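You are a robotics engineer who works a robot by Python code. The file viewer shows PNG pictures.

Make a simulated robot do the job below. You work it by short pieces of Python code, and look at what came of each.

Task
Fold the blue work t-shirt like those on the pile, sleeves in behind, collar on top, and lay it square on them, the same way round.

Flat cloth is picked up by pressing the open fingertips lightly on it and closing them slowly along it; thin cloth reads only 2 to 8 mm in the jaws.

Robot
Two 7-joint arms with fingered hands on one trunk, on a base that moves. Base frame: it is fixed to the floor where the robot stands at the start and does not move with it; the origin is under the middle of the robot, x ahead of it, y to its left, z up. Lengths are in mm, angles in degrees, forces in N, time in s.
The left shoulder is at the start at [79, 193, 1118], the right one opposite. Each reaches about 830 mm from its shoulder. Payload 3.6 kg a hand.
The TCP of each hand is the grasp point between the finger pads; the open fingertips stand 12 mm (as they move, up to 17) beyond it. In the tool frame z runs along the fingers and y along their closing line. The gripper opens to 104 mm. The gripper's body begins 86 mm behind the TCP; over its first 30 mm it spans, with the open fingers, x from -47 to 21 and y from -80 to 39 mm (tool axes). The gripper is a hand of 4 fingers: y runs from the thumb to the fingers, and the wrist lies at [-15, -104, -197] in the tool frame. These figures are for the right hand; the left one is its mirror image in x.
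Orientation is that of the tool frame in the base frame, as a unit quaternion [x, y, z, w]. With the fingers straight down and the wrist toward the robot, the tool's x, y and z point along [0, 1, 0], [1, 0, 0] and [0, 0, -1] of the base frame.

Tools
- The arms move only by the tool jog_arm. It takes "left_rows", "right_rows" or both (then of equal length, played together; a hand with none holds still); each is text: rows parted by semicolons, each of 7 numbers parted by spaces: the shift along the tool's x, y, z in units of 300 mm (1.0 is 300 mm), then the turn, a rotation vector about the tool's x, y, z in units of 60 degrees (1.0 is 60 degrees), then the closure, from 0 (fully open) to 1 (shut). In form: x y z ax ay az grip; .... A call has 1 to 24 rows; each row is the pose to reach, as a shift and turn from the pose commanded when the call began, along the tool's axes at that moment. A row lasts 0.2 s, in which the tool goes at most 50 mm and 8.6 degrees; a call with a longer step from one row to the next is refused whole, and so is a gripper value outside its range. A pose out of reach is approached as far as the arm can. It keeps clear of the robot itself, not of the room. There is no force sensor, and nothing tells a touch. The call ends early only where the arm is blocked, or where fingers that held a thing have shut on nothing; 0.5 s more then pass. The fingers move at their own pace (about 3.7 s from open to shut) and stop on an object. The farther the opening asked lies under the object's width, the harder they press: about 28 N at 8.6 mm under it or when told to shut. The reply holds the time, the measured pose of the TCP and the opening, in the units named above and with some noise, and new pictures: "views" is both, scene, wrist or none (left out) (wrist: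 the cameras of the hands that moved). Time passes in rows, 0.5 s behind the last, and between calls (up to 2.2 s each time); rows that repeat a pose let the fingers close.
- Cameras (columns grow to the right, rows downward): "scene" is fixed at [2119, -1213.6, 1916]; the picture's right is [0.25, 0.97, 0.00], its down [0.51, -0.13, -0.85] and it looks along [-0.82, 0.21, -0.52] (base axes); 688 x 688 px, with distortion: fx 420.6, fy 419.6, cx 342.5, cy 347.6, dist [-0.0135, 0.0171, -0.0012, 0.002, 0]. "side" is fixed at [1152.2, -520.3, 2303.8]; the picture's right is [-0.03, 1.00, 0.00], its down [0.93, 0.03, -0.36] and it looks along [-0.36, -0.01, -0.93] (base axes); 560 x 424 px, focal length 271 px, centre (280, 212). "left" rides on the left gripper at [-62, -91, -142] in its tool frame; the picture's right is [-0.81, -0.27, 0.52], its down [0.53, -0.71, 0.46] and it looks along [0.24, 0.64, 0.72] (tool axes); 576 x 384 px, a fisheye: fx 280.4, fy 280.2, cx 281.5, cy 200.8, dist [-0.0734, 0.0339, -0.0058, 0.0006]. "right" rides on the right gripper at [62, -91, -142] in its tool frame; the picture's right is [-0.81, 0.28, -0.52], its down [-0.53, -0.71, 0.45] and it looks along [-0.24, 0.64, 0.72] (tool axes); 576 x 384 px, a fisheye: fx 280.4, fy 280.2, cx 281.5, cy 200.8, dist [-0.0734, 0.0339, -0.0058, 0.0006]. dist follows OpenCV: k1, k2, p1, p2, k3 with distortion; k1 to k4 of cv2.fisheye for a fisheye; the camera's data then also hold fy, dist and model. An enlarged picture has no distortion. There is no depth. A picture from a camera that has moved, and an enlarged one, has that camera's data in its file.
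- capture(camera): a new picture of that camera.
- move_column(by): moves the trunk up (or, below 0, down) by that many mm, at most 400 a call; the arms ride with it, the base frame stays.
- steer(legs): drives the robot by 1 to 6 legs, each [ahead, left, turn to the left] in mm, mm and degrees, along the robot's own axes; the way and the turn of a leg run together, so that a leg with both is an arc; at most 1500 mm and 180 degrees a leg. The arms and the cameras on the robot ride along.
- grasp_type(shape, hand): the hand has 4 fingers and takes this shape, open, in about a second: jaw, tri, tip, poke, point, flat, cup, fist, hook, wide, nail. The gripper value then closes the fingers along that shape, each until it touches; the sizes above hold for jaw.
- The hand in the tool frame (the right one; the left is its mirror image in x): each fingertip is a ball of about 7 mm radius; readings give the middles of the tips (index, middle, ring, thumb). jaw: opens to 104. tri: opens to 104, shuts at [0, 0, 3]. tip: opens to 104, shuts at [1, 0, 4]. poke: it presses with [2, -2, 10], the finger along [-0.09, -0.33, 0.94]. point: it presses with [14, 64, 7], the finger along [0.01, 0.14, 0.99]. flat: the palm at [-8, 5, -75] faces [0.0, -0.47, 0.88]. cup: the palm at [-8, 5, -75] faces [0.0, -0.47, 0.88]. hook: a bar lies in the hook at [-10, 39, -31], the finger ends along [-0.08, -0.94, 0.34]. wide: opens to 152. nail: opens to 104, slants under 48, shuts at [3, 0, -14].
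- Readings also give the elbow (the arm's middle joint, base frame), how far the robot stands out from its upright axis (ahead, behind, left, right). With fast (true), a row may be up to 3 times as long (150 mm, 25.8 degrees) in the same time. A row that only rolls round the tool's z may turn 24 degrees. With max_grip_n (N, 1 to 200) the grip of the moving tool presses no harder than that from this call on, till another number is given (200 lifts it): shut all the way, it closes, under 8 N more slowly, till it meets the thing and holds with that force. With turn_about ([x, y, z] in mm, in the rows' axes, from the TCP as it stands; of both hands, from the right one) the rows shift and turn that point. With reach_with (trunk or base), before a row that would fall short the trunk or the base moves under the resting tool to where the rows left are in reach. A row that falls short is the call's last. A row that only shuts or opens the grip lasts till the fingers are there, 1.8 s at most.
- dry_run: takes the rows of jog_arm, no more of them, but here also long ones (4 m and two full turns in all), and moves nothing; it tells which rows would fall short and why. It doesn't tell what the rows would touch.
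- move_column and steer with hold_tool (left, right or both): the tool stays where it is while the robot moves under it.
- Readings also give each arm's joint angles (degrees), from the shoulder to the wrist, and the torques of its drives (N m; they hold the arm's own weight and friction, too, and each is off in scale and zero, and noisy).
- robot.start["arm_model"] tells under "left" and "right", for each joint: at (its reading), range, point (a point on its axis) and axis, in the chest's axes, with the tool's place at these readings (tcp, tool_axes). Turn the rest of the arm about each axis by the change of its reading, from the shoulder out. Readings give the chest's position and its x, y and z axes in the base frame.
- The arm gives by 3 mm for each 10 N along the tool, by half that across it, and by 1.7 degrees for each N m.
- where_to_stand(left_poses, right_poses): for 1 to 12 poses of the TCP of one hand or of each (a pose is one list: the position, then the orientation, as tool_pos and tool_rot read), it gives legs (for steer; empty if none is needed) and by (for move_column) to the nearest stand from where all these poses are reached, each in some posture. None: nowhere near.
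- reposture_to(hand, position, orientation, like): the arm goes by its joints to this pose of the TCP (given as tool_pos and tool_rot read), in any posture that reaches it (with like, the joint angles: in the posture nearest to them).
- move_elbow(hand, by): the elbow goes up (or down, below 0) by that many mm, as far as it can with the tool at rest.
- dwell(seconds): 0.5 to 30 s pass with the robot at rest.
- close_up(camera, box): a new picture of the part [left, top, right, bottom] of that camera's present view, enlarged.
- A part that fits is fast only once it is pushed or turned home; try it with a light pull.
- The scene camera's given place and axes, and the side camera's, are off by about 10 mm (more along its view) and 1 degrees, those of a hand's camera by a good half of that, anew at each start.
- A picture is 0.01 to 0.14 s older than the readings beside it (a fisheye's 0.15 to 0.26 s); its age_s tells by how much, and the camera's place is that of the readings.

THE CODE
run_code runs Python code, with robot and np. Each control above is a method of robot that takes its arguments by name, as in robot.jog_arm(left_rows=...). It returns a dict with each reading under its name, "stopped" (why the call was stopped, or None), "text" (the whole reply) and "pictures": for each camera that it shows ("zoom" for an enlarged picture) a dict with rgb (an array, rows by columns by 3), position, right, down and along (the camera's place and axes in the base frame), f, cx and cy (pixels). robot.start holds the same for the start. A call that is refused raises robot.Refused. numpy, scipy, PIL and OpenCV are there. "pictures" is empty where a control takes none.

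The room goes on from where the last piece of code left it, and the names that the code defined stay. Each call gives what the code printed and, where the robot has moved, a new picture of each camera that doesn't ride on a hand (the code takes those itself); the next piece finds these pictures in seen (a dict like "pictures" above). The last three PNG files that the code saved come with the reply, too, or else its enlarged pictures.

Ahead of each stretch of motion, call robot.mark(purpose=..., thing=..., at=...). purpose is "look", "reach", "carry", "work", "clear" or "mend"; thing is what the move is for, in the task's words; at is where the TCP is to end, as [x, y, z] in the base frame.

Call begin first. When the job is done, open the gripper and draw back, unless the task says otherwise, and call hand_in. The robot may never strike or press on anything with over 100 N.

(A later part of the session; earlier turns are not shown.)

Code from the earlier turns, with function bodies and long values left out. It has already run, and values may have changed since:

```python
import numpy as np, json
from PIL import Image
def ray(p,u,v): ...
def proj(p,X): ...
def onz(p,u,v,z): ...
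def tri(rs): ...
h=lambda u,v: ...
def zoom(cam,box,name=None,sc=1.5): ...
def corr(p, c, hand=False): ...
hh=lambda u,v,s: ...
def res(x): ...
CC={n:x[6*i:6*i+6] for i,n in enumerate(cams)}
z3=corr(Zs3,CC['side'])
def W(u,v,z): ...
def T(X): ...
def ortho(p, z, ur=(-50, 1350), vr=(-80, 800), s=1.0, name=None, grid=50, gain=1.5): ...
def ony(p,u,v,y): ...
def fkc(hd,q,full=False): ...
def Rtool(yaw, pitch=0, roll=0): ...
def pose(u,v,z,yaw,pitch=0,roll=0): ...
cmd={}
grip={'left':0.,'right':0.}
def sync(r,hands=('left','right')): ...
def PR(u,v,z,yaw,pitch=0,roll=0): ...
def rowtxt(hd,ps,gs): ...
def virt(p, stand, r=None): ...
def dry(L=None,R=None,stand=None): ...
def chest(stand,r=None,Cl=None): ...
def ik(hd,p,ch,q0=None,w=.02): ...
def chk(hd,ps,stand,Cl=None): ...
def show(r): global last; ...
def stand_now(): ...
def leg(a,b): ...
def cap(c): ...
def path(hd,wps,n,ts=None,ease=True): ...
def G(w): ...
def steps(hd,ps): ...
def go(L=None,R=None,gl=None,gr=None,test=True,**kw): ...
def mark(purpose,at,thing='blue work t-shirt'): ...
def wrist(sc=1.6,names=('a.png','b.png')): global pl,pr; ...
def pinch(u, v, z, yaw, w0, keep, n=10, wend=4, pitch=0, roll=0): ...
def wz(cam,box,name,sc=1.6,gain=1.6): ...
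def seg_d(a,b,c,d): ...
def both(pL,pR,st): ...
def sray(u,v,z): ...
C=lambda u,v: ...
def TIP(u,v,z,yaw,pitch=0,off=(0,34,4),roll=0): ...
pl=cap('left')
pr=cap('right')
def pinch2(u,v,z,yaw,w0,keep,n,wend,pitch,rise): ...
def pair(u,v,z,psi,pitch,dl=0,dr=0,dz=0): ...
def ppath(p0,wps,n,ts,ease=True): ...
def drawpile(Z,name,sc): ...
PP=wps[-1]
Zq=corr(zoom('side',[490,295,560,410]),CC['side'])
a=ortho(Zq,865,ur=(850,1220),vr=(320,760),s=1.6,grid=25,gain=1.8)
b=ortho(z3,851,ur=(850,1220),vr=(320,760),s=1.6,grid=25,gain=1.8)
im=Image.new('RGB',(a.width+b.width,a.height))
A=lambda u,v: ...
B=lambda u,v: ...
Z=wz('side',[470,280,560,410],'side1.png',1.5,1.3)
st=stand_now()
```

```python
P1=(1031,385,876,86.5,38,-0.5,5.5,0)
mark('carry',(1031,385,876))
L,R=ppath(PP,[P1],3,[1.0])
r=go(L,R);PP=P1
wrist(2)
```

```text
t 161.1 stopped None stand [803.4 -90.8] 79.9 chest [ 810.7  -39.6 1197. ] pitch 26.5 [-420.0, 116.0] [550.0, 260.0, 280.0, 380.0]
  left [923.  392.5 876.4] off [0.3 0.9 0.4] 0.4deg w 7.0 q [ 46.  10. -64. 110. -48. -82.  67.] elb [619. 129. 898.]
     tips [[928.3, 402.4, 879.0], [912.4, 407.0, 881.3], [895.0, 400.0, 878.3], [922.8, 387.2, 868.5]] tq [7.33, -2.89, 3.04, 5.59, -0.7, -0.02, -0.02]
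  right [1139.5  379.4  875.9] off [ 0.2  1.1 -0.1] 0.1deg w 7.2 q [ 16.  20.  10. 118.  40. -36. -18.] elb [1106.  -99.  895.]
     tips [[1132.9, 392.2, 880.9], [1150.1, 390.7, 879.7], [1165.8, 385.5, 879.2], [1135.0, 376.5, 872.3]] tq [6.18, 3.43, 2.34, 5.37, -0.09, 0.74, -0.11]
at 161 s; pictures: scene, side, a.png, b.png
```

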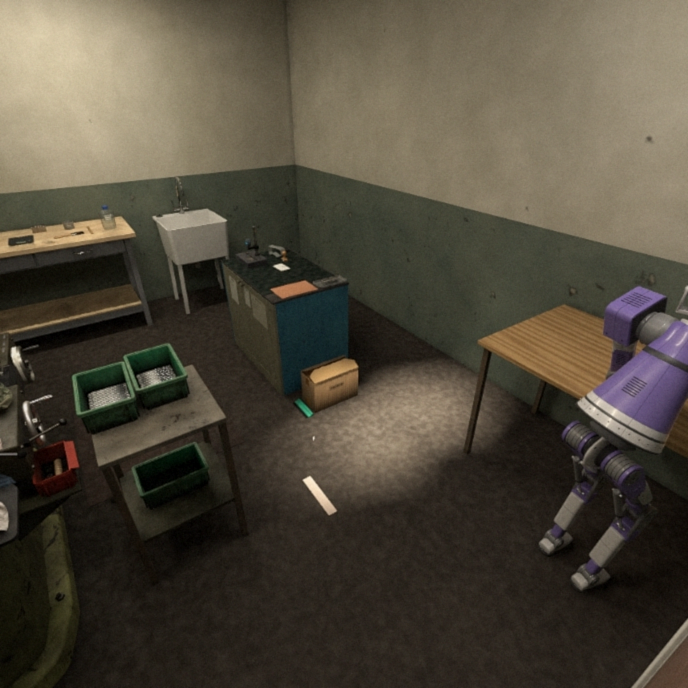

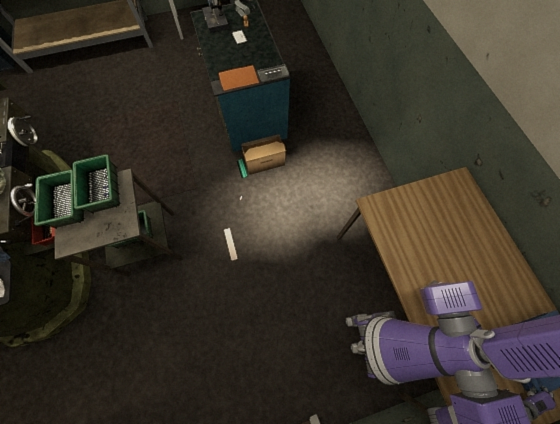

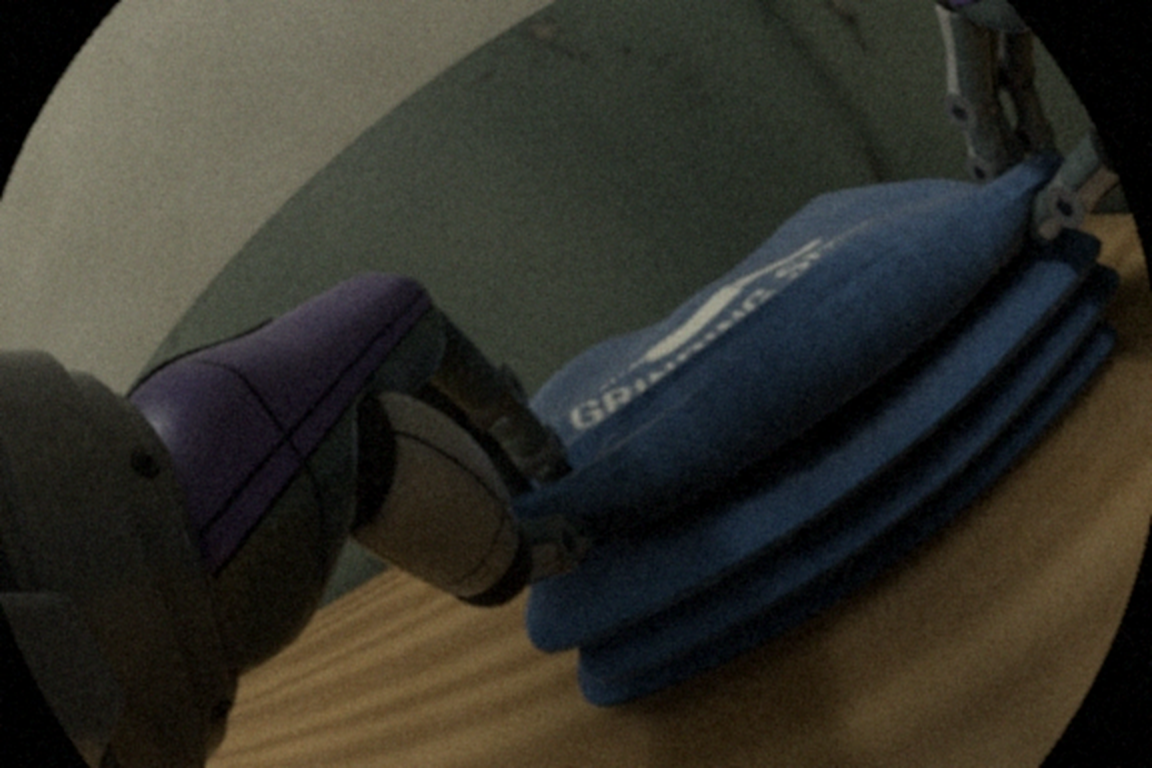

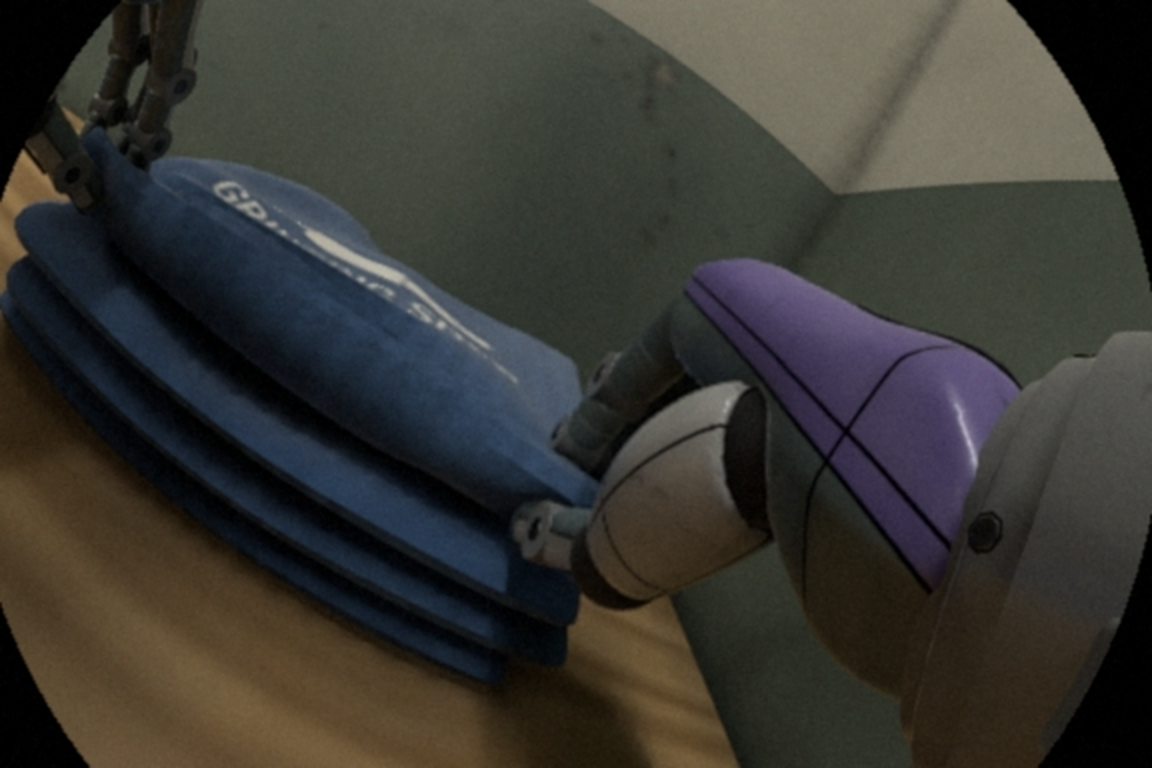

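```python
def t2(a,b,sc=2):
    return tri((pl,np.array(a)/sc-.25),(pr,np.array(b)/sc-.25))
try:
    for n,a,b in [('G',(583,417),(228,193)),('FL',(535,643),(17,222)),('FR',(1097,255),(572,622))]:
        print(n,t2(a,b))
except Exception as e: print(e)
ortho(pl,851,(820,1240),(300,760),2,'a.png',gain=1.8);ortho(pr,851,(820,1240),(300,760),2,'b.png',gain=1.6)
```

```text
tri() takes 1 positional argument but 2 were given
at 161 s; pictures: a.png, b.png
```

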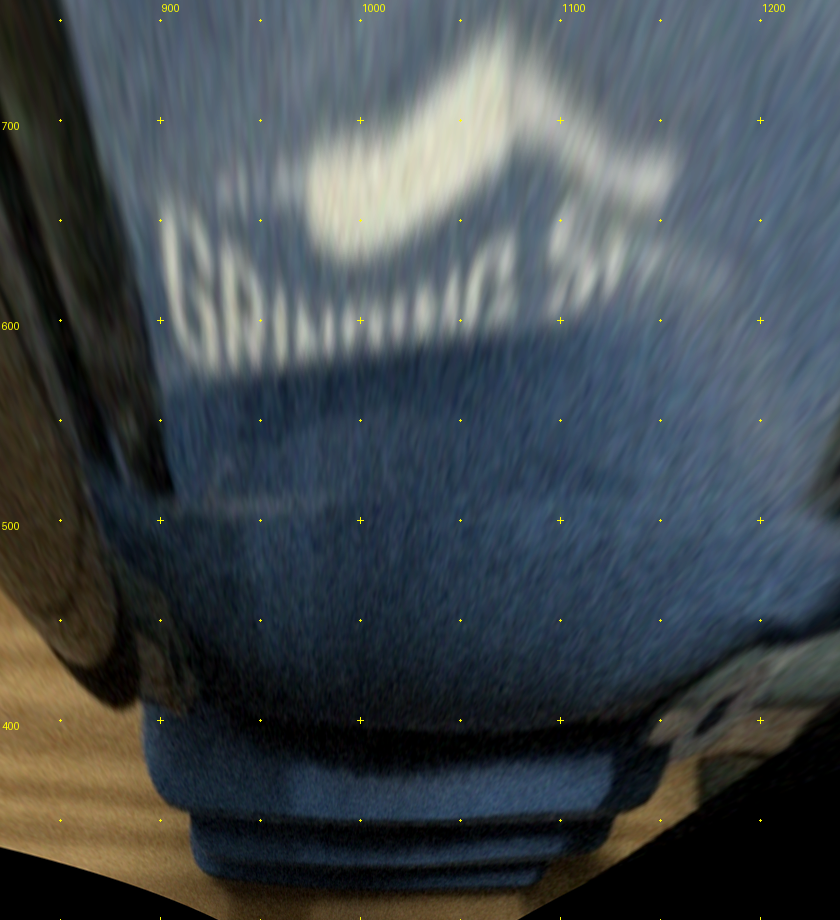

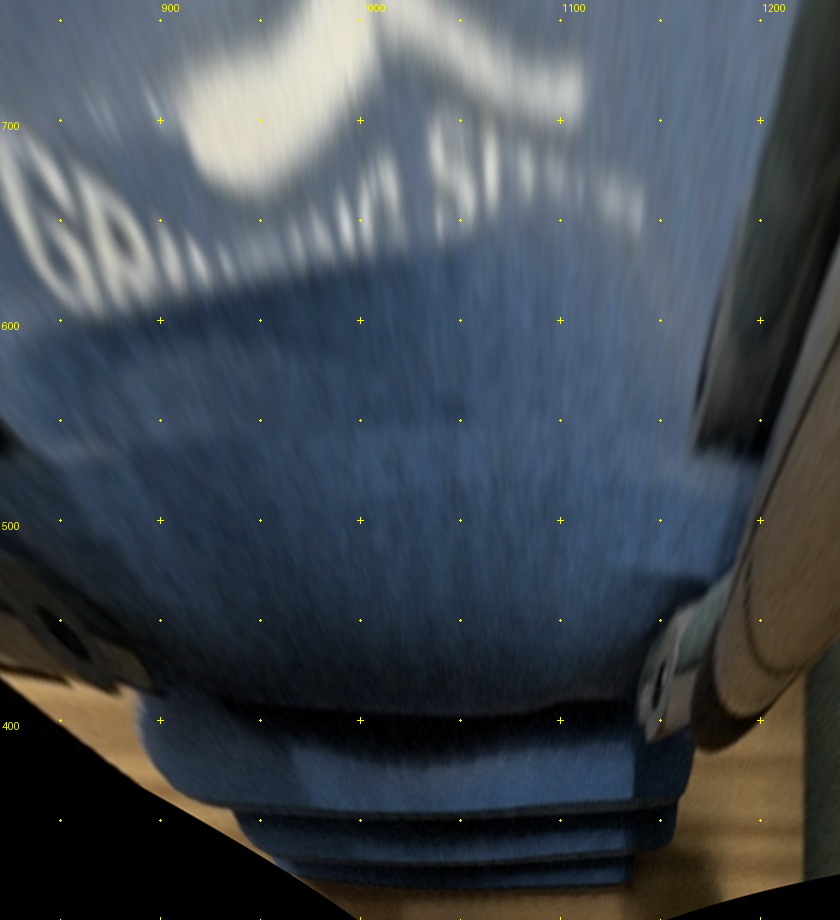

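```python
def t2(a,b,sc=2):
    X,e=tri([ray(pl,*hh(*a,sc)),ray(pr,*hh(*b,sc))]);return T(X),e
for n,a,b in [('G',(583,417),(228,193)),('FL',(540,645),(17,225)),('FR',(1095,258),(570,622)),('FL2',(590,702),(3,305)),('FR3',(1113,345),(498,683))]:
    print(n,t2(a,b))
Zl=wz('left',[230,180,360,290],'a.png',2,2.2);Zr=wz('right',[220,190,340,330],'b.png',2,2.0)
```

```text
G (array([932.8, 489.2, 878.9]), [1.3, 1.3])
FL (array([890.5, 382. , 840.4]), [0.0, 0.0])
FR (array([1177.8,  395.1,  828.6]), [3.5, 3.5])
FL2 (array([881.2, 395.3, 794.9]), [0.0, 0.0])
FR3 (array([1171.8,  393.2,  785.8]), [2.8, 2.8])
at 161 s; pictures: a.png, b.png
```

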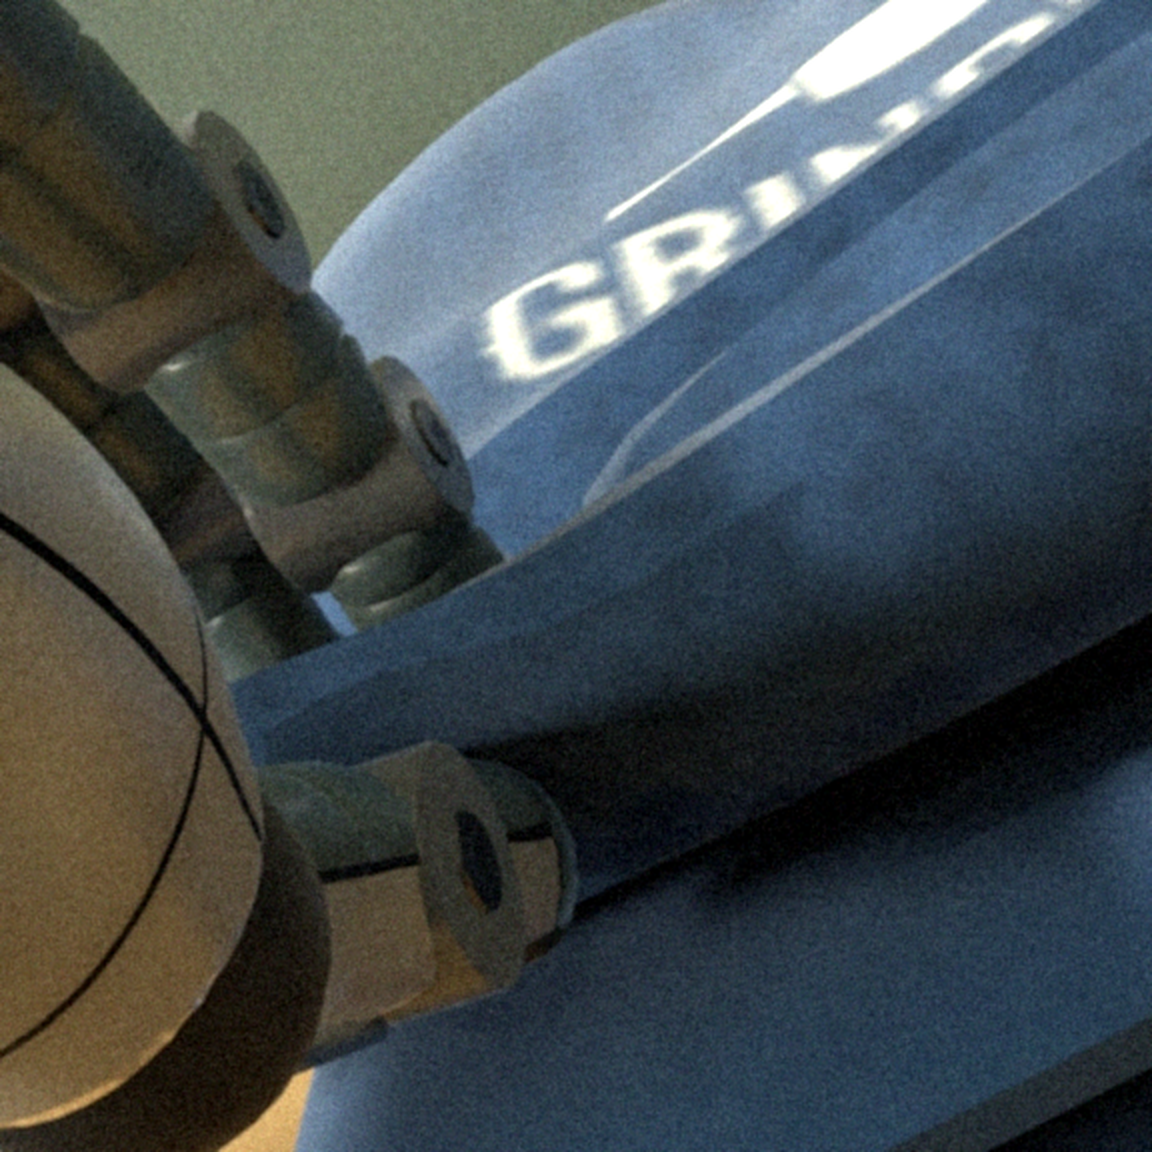

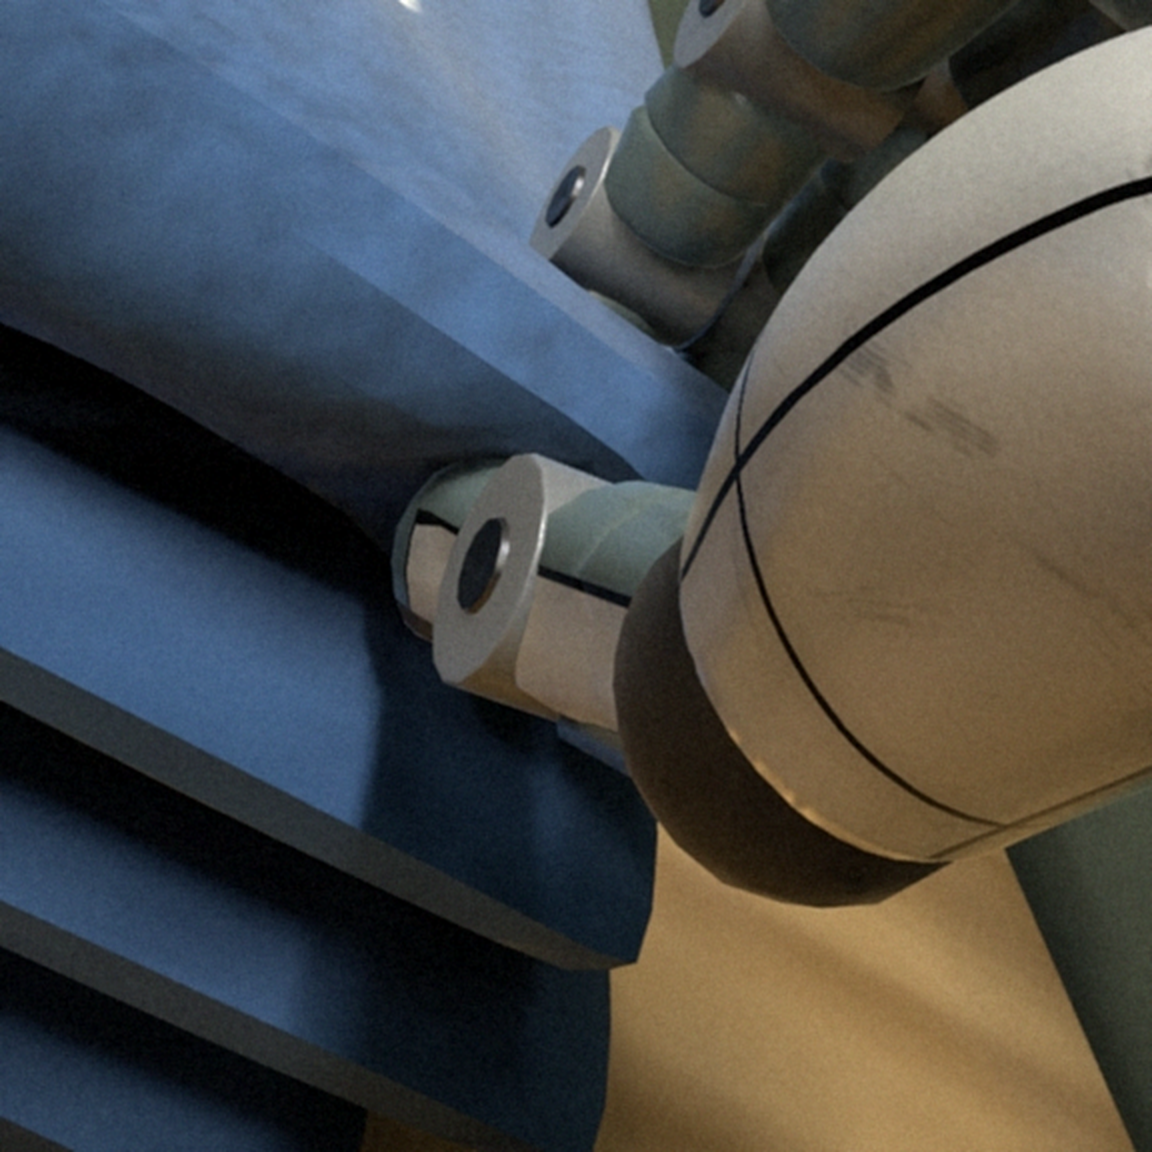

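```python
st=stand_now()
for p in [(1029,350,882,86.5,37,0,5,0),(1027,330,915,86,30,0,4,0),(1026,330,975,86,18,0,2,0),(1026,340,1020,86,8,0,2,0),(1026,350,1020,86,0,0,2,0)]:
    print(p,both(*pair(*p),st))
for wps,ts in [([(1029,350,882,86.5,37,0,5,0),(1027,332,915,86,30,0,4,0),(1026,340,1000,86,12,0,2,0)],[.3,.55,1.])]:
    L,R=ppath(PP,wps,11,ts)
    t=robot.dry_run(left_rows=rowtxt('left',L,[.6]*len(L)),right_rows=rowtxt('right',R,[.6]*len(R)))['text'];print(t)
    print([T(p[0]).round().tolist() for p in L],steps('left',L))
```

```text
(1029, 350, 882, 86.5, 37, 0, 5, 0) l e0 [32, 3, -56, 115, -58, -76, 58] el[640, 55, 878] | r e0 [7, 33, 6, 125, 29, -30, 5] el[1161, -144, 932] gap 217
(1027, 330, 915, 86, 30, 0, 4, 0) l e0 [34, -1, -56, 123, -50, -86, 46] el[661, 61, 881] | r e0 [9, 31, 12, 135, 31, -49, 6] el[1158, -136, 927] gap 217
(1026, 330, 975, 86, 18, 0, 2, 0) l e0 [115, 12, -101, 127, 34, -111, 116] el[645, 324, 1172] | r e0 [28, 39, 9, 139, 36, -80, 18] el[1205, -55, 948] gap 217
(1026, 340, 1020, 86, 8, 0, 2, 0) l e0 [112, 15, -84, 123, 45, -111, 103] el[626, 325, 1169] | r e0 [50, 45, -1, 133, 47, -97, 25] el[1241, 19, 997] gap 217
(1026, 350, 1020, 86, 0, 0, 2, 0) l e0 [108, 15, -76, 117, 49, -111, 94] el[623, 323, 1147] | r e0 [60, 43, -8, 125, 49, -105, 25] el[1237, 56, 1012] gap 217
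every row is in reach
left fingertips at the last pose, as now bent (base frame): [[1226.0, 568.0, 998.0], [1209.0, 566.0, 999.0], [1195.0, 554.0, 1000.0], [1226.0, 548.0, 996.0]]
right fingertips at the last pose, as now bent (base frame): [[1425.0, 625.0, 998.0], [1441.0, 628.0, 998.0], [1458.0, 627.0, 1001.0], [1430.0, 608.0, 997.0]]
[[922.0, 385.0, 876.0], [922.0, 376.0, 877.0], [921.0, 365.0, 879.0], [921.0, 355.0, 883.0], [919.0, 344.0, 897.0], [919.0, 340.0, 917.0], [918.0, 340.0, 936.0], [918.0, 341.0, 955.0], [918.0, 343.0, 974.0], [918.0, 345.0, 990.0], [918.0, 348.0, 1000.0]] (np.float64(19.97634385425201), np.float64(4.176935096434775))
at 161 s; pictures: scene, side
```

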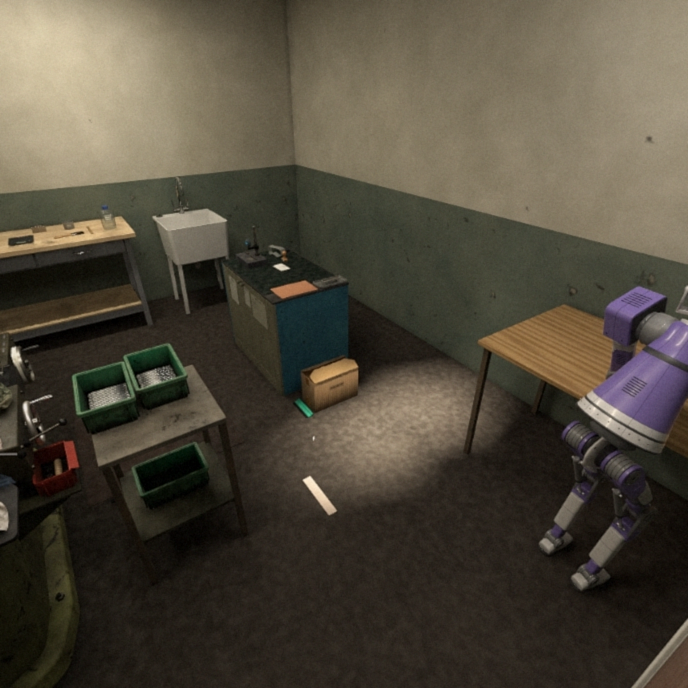

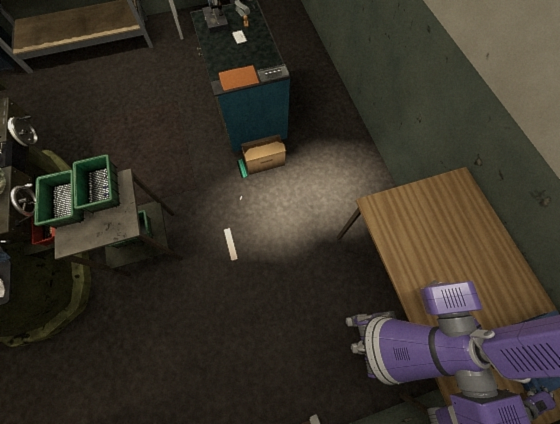

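```python
P2=(1028,335,915,86.5,32,0,4,0)
mark('clear',P2[:3])
L,R=ppath(PP,[(1029.5,352,880,86.5,37,0,5,0),P2],7,[.55,1.])
L=[cmd['left']]+L;R=[cmd['right']]+R
g=[G(34)]+[G(w) for w in np.linspace(39,66,7)]
r=go(L,R,g,g);PP=P2
wrist(2)
```

```text
t 163.8 stopped None stand [803.4 -90.8] 79.9 chest [ 810.8  -39.7 1196.6] pitch 26.5 [-420.0, 116.0] [520.0, 260.0, 270.0, 380.0]
  left [919.9 341.4 915. ] off [ 0.2 -0.2  0. ] 0.4deg w 64.5 q [ 43.   5. -64. 122. -47. -94.  56.] elb [640. 113. 892.]
     tips [[927.8, 376.5, 932.5], [910.9, 378.4, 933.4], [894.2, 377.1, 936.7], [917.7, 309.0, 891.0]] tq [6.59, -4.1, 2.04, 5.77, -0.89, 0.54, 0.05]
  right [1137.4  329.   913.8] off [ 1.1  0.6 -1.2] 0.3deg w 63.2 q [ 12.  20.  16. 133.  36. -52.  -8.] elb [1110. -122.  900.]
     tips [[1131.3, 365.2, 931.5], [1148.2, 364.9, 932.0], [1164.5, 363.0, 934.7], [1137.4, 296.0, 888.8]] tq [5.51, 4.13, 1.98, 5.99, 0.22, 1.37, -0.14]
at 164 s; pictures: scene, side, a.png, b.png
```

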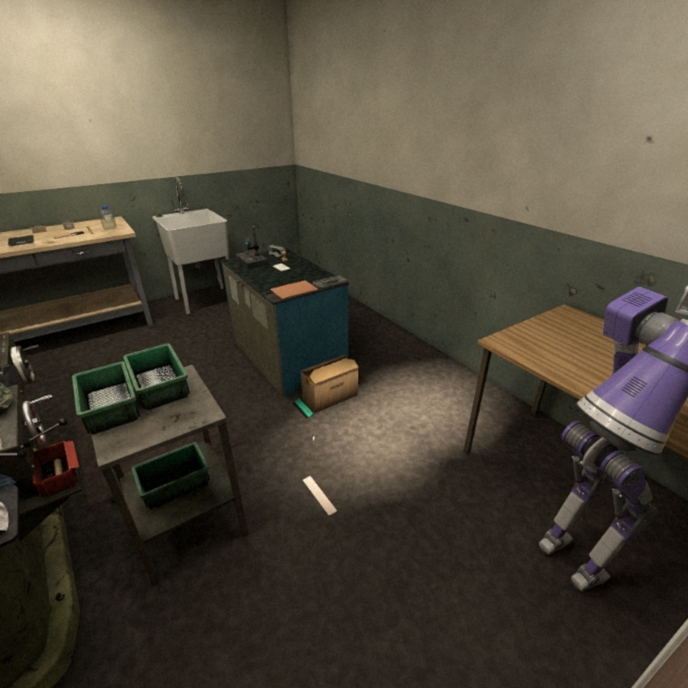

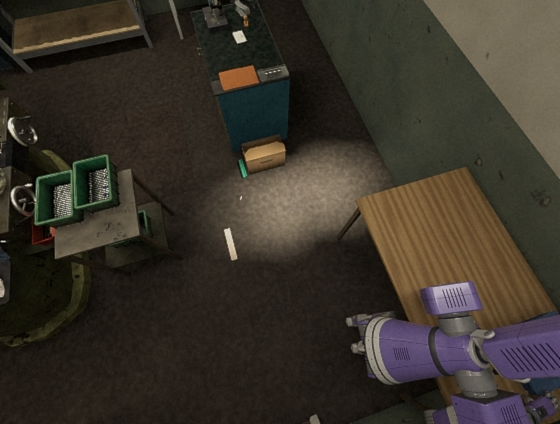

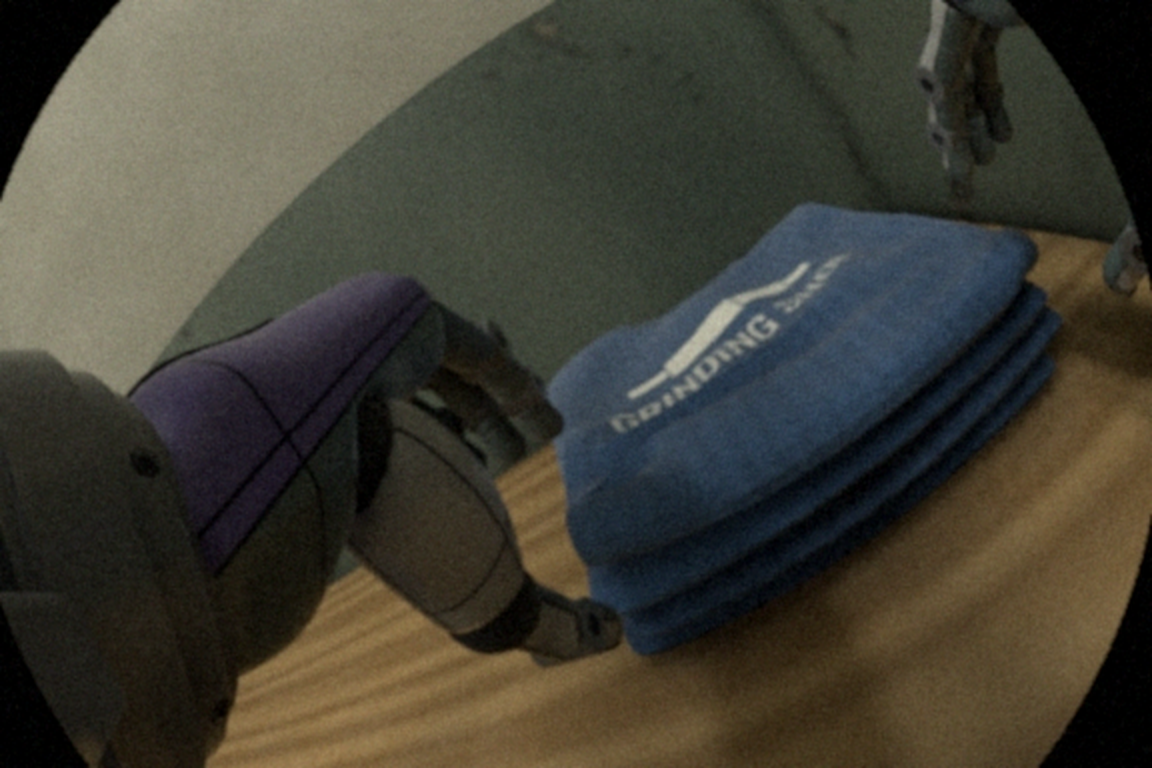

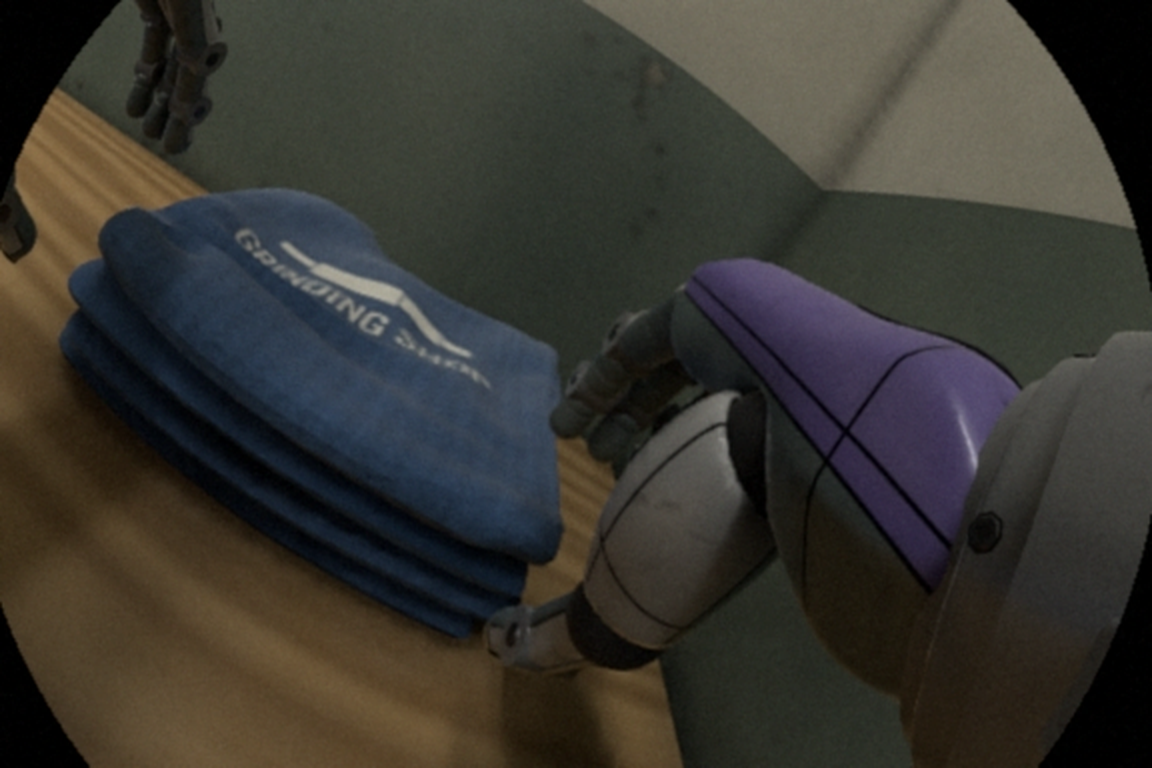

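```python
mark('clear',(1028,335,1025))
r=robot.move_column(by=110);sync(r);show(r)
wrist(2)
ortho(pl,872,(820,1240),(300,760),2,'c.png',gain=1.8)
```

```text
t 165.7 stopped None stand [803.4 -90.8] 79.9 chest [ 800.2  -99.  1311.3] pitch 8.2 [-530.0, 6.0] [520.0, 260.0, 280.0, 430.0]
  left [ 919.5  341.5 1022.9] off [0. 0. 0.] 0.0deg w 64.5 q [ 34.   7. -63. 112. -37. -91.  63.] elb [ 626.  105. 1034.]
     tips [[927.5, 376.9, 1041.1], [910.2, 378.5, 1041.2], [893.5, 377.2, 1044.4], [917.6, 309.1, 999.0]] tq [9.29, -4.17, 3.66, 5.54, -0.91, 0.39, -0.01]
  right [1136.7  328.6 1022.3] off [0. 0. 0.] 0.0deg w 63.5 q [  3.  32.   4. 122.  30. -45.   5.] elb [1157. -138. 1042.]
     tips [[1130.7, 365.0, 1039.7], [1147.7, 364.7, 1040.1], [1164.0, 362.7, 1042.8], [1136.7, 295.3, 997.6]] tq [8.94, 5.12, 3.31, 5.76, 0.03, 1.19, -0.06]
at 166 s; pictures: scene, side, a.png, b.png, c.png
```

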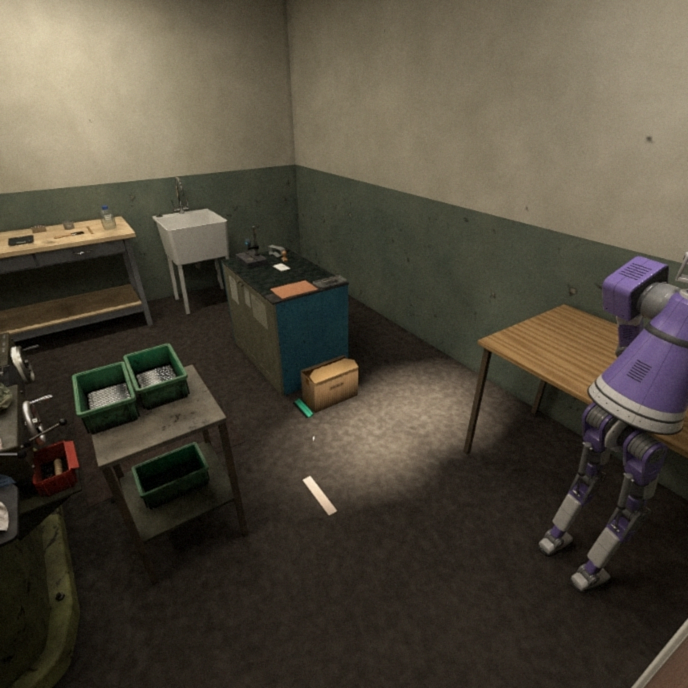

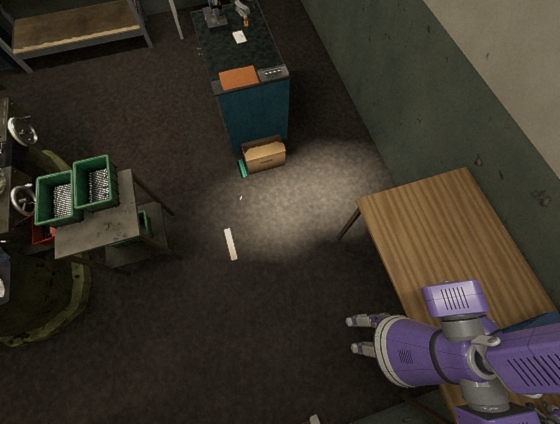

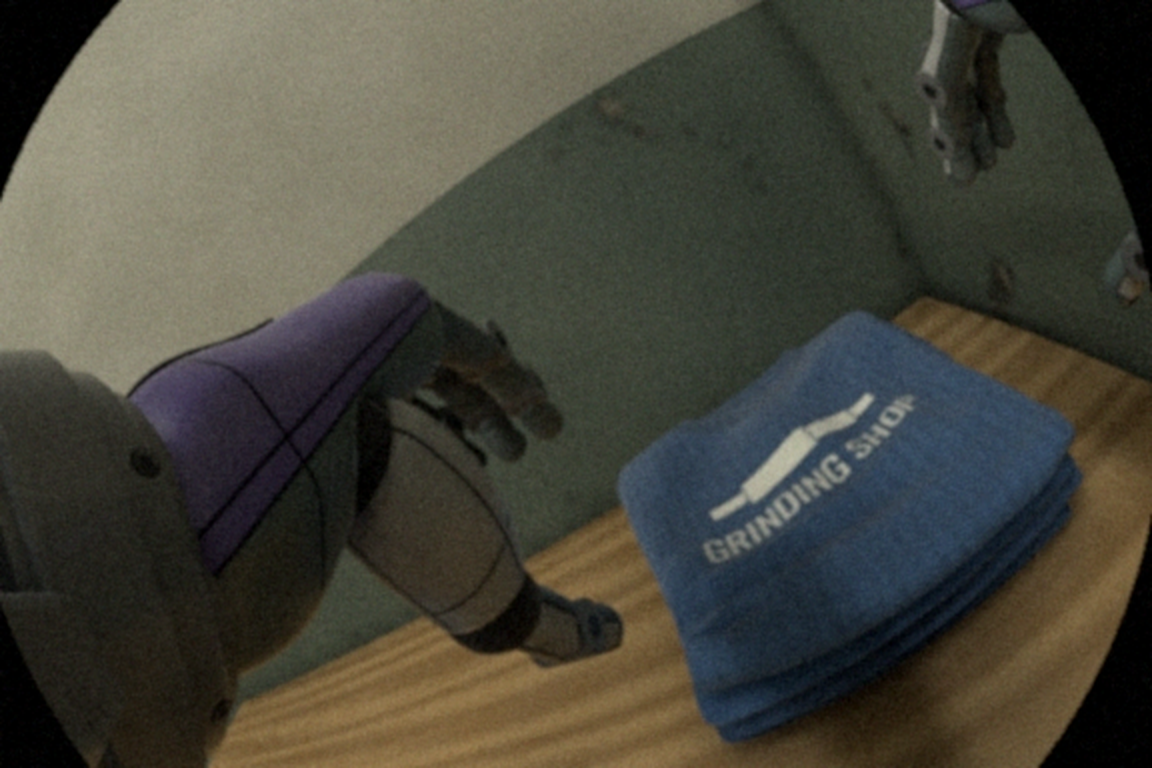

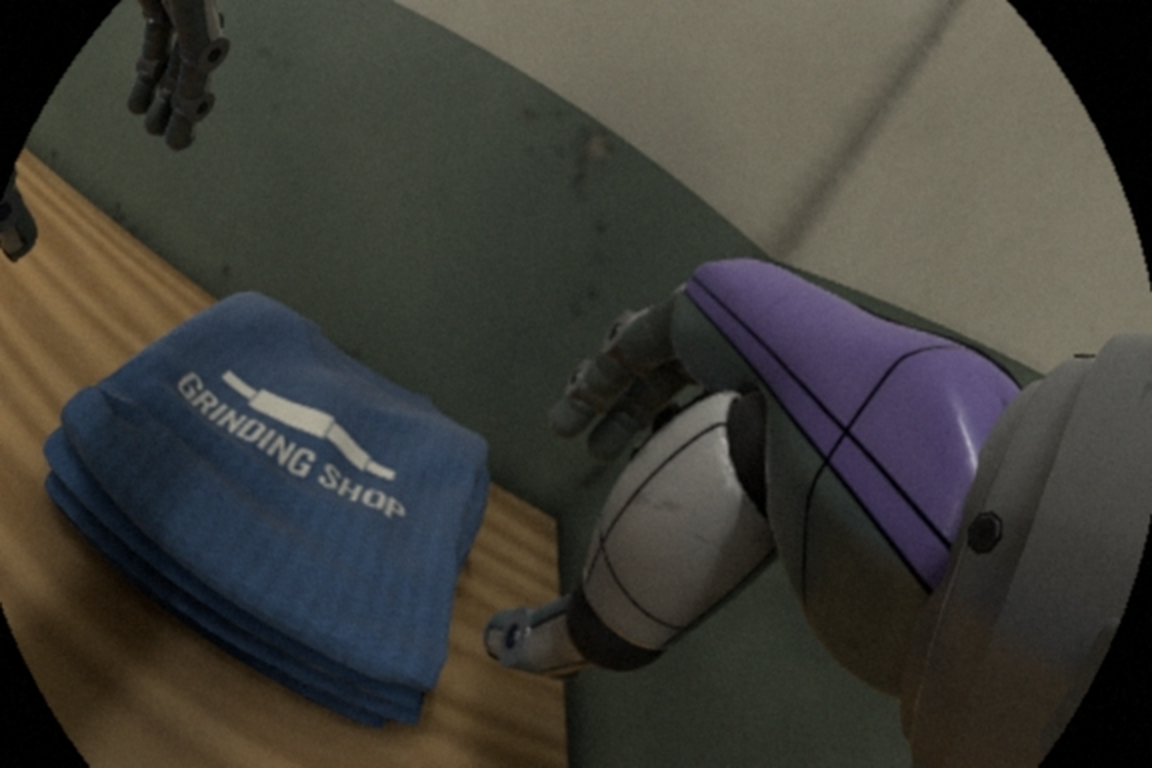

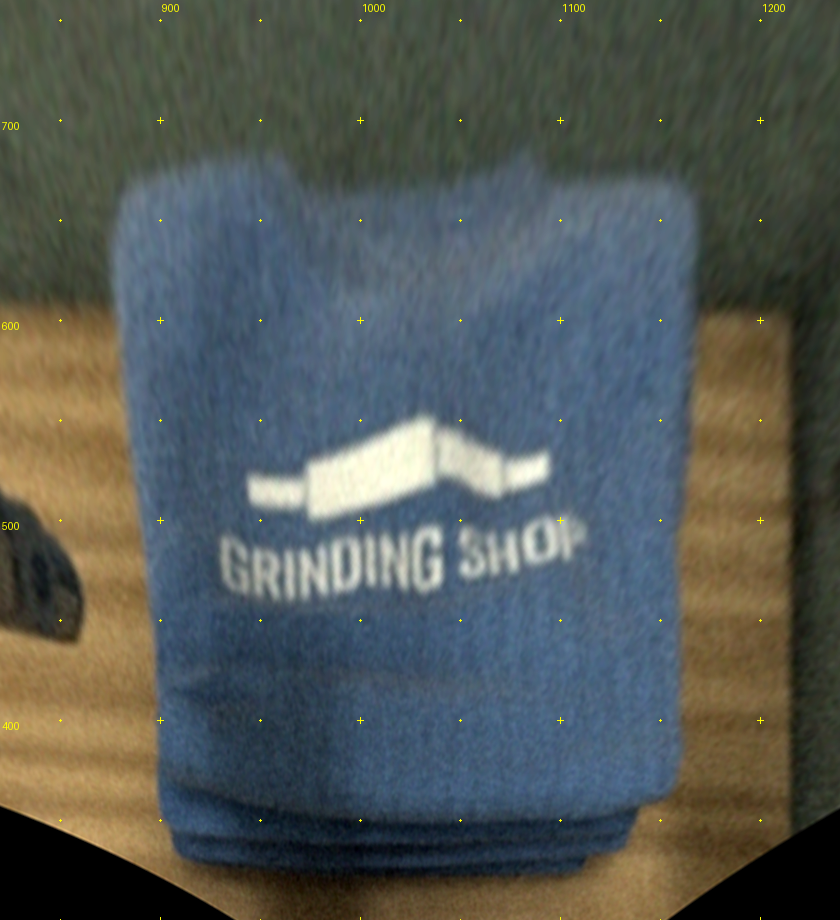

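```python
Zl=wz('left',[295,140,555,384],'a.png',2,2.0);Zr=wz('right',[10,130,260,375],'b.png',2,2.0)
Zs=wz('side',[480,295,560,410],'c.png',2,1.4)
```

```text
at 166 s; pictures: a.png, b.png, c.png
```

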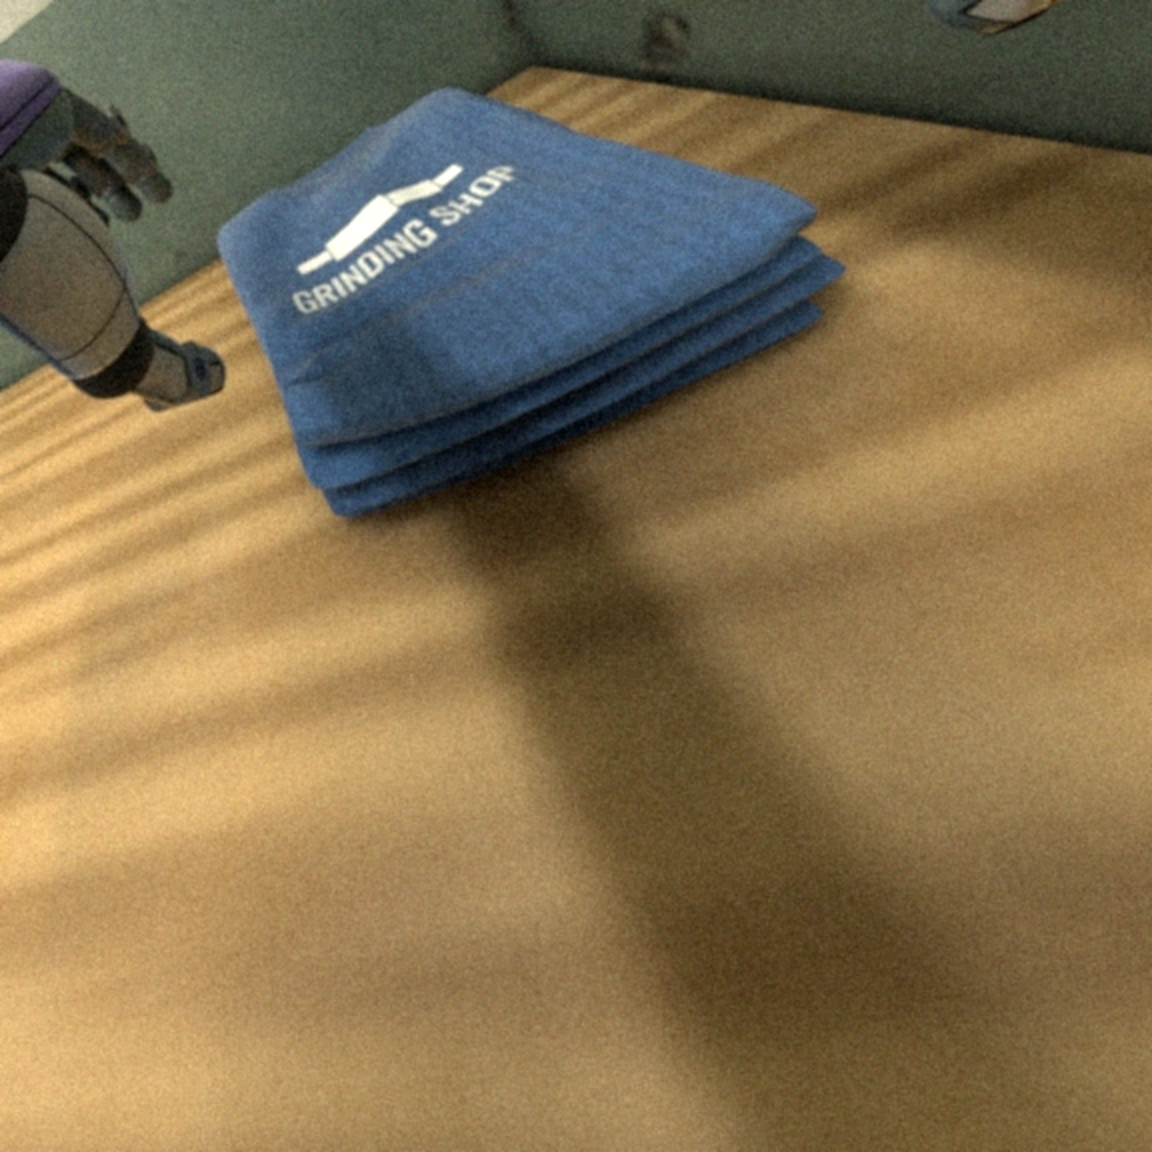

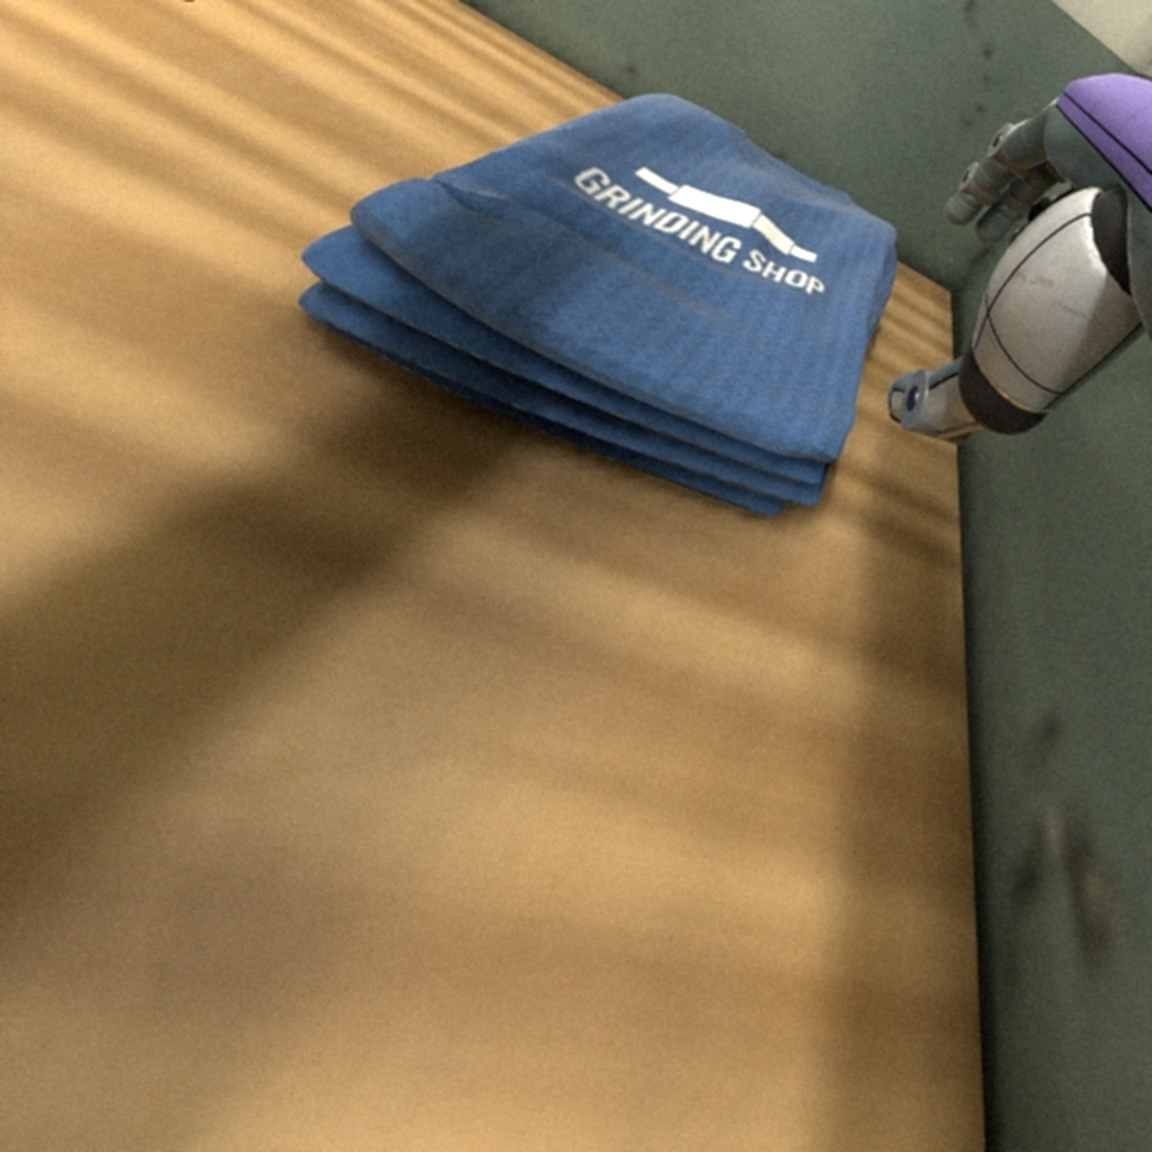

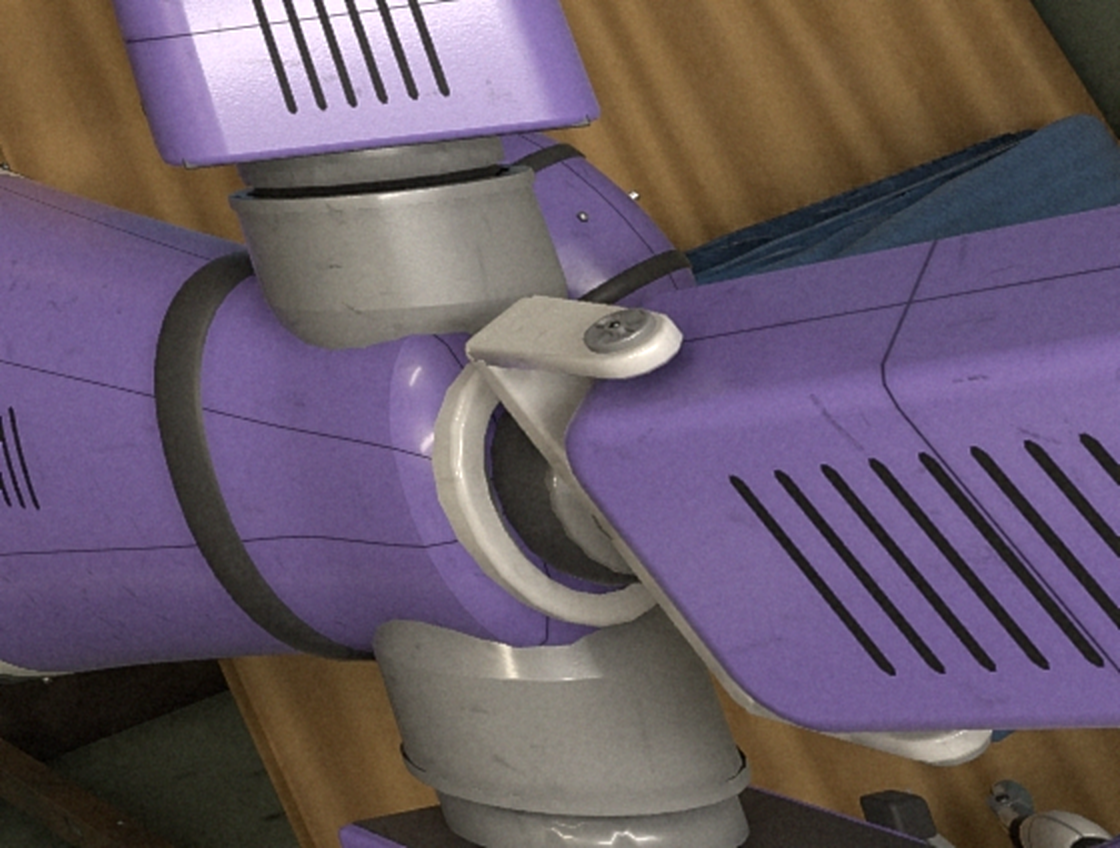

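```python
def tz(a,b):
    X,e=tri([ray(Zl,*hh(*a,2)),ray(Zr,*hh(*b,2))]);return T(X).round(1),e
for n,a,b in [('G',(303,301),(592,181)),('P',(505,174),(815,286)),('logoL',(300,269),(639,173)),('logoR',(459,169),(816,257)),('logoPeak',(385,195),(759,211)),('logoL2',(330,249),(679,192)),
  ('FLmine',(305,443),(350,214)),('FRmine',(816,213),(838,457)),('crease',(288,383),(430,180)),('farL',(222,235),(660,95)),('farR',(452,88),(895,230)),('collarL',(278,189),(744,130)),('collarR',(370,128),(848,195)),
  ('FLpile',(315,486),(302,260)),('FRpile',(836,260),(825,483))]:
    print(n,*tz(a,b))
Zl2=wz('left',[300,150,460,300],'a.png',2,2.0);Zr2=wz('right',[90,135,250,300],'b.png',2,2.0)
ortho(Zr,870,(820,1240),(300,760),2,'c.png',gain=1.8)
```

```text
G [934.3 496.6 859.1] [1.2, 1.2]
P [1112.   504.8  863.7] [3.2, 3.2]
logoL [943.4 539.6 856.1] [0.7, 0.7]
logoR [1101.8  551.3  857.8] [4.4, 4.4]
logoPeak [1038.4  543.8  876.1] [3.0, 3.0]
logoL2 [975.  545.4 854.6] [1.1, 1.1]
FLmine [902.4 380.1 866. ] [1.9, 1.9]
FRmine [1173.5  383.8  847.3] [2.9, 2.9]
crease [908.1 407.5 880.3] [0.5, 0.5]
farL [881.6 662.9 866.4] [2.3, 2.3]
farR [1164.3  645.3  880. ] [4.9, 4.9]
collarL [964.7 678.5 873. ] [4.7, 4.7]
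collarR [1103.   758.1  838. ] [3.7, 3.7]
FLpile [888.3 382.2 826.9] [0.2, 0.2]
FRpile [1182.6  391.5  807.5] [5.8, 5.8]
at 166 s; pictures: a.png, b.png, c.png
```

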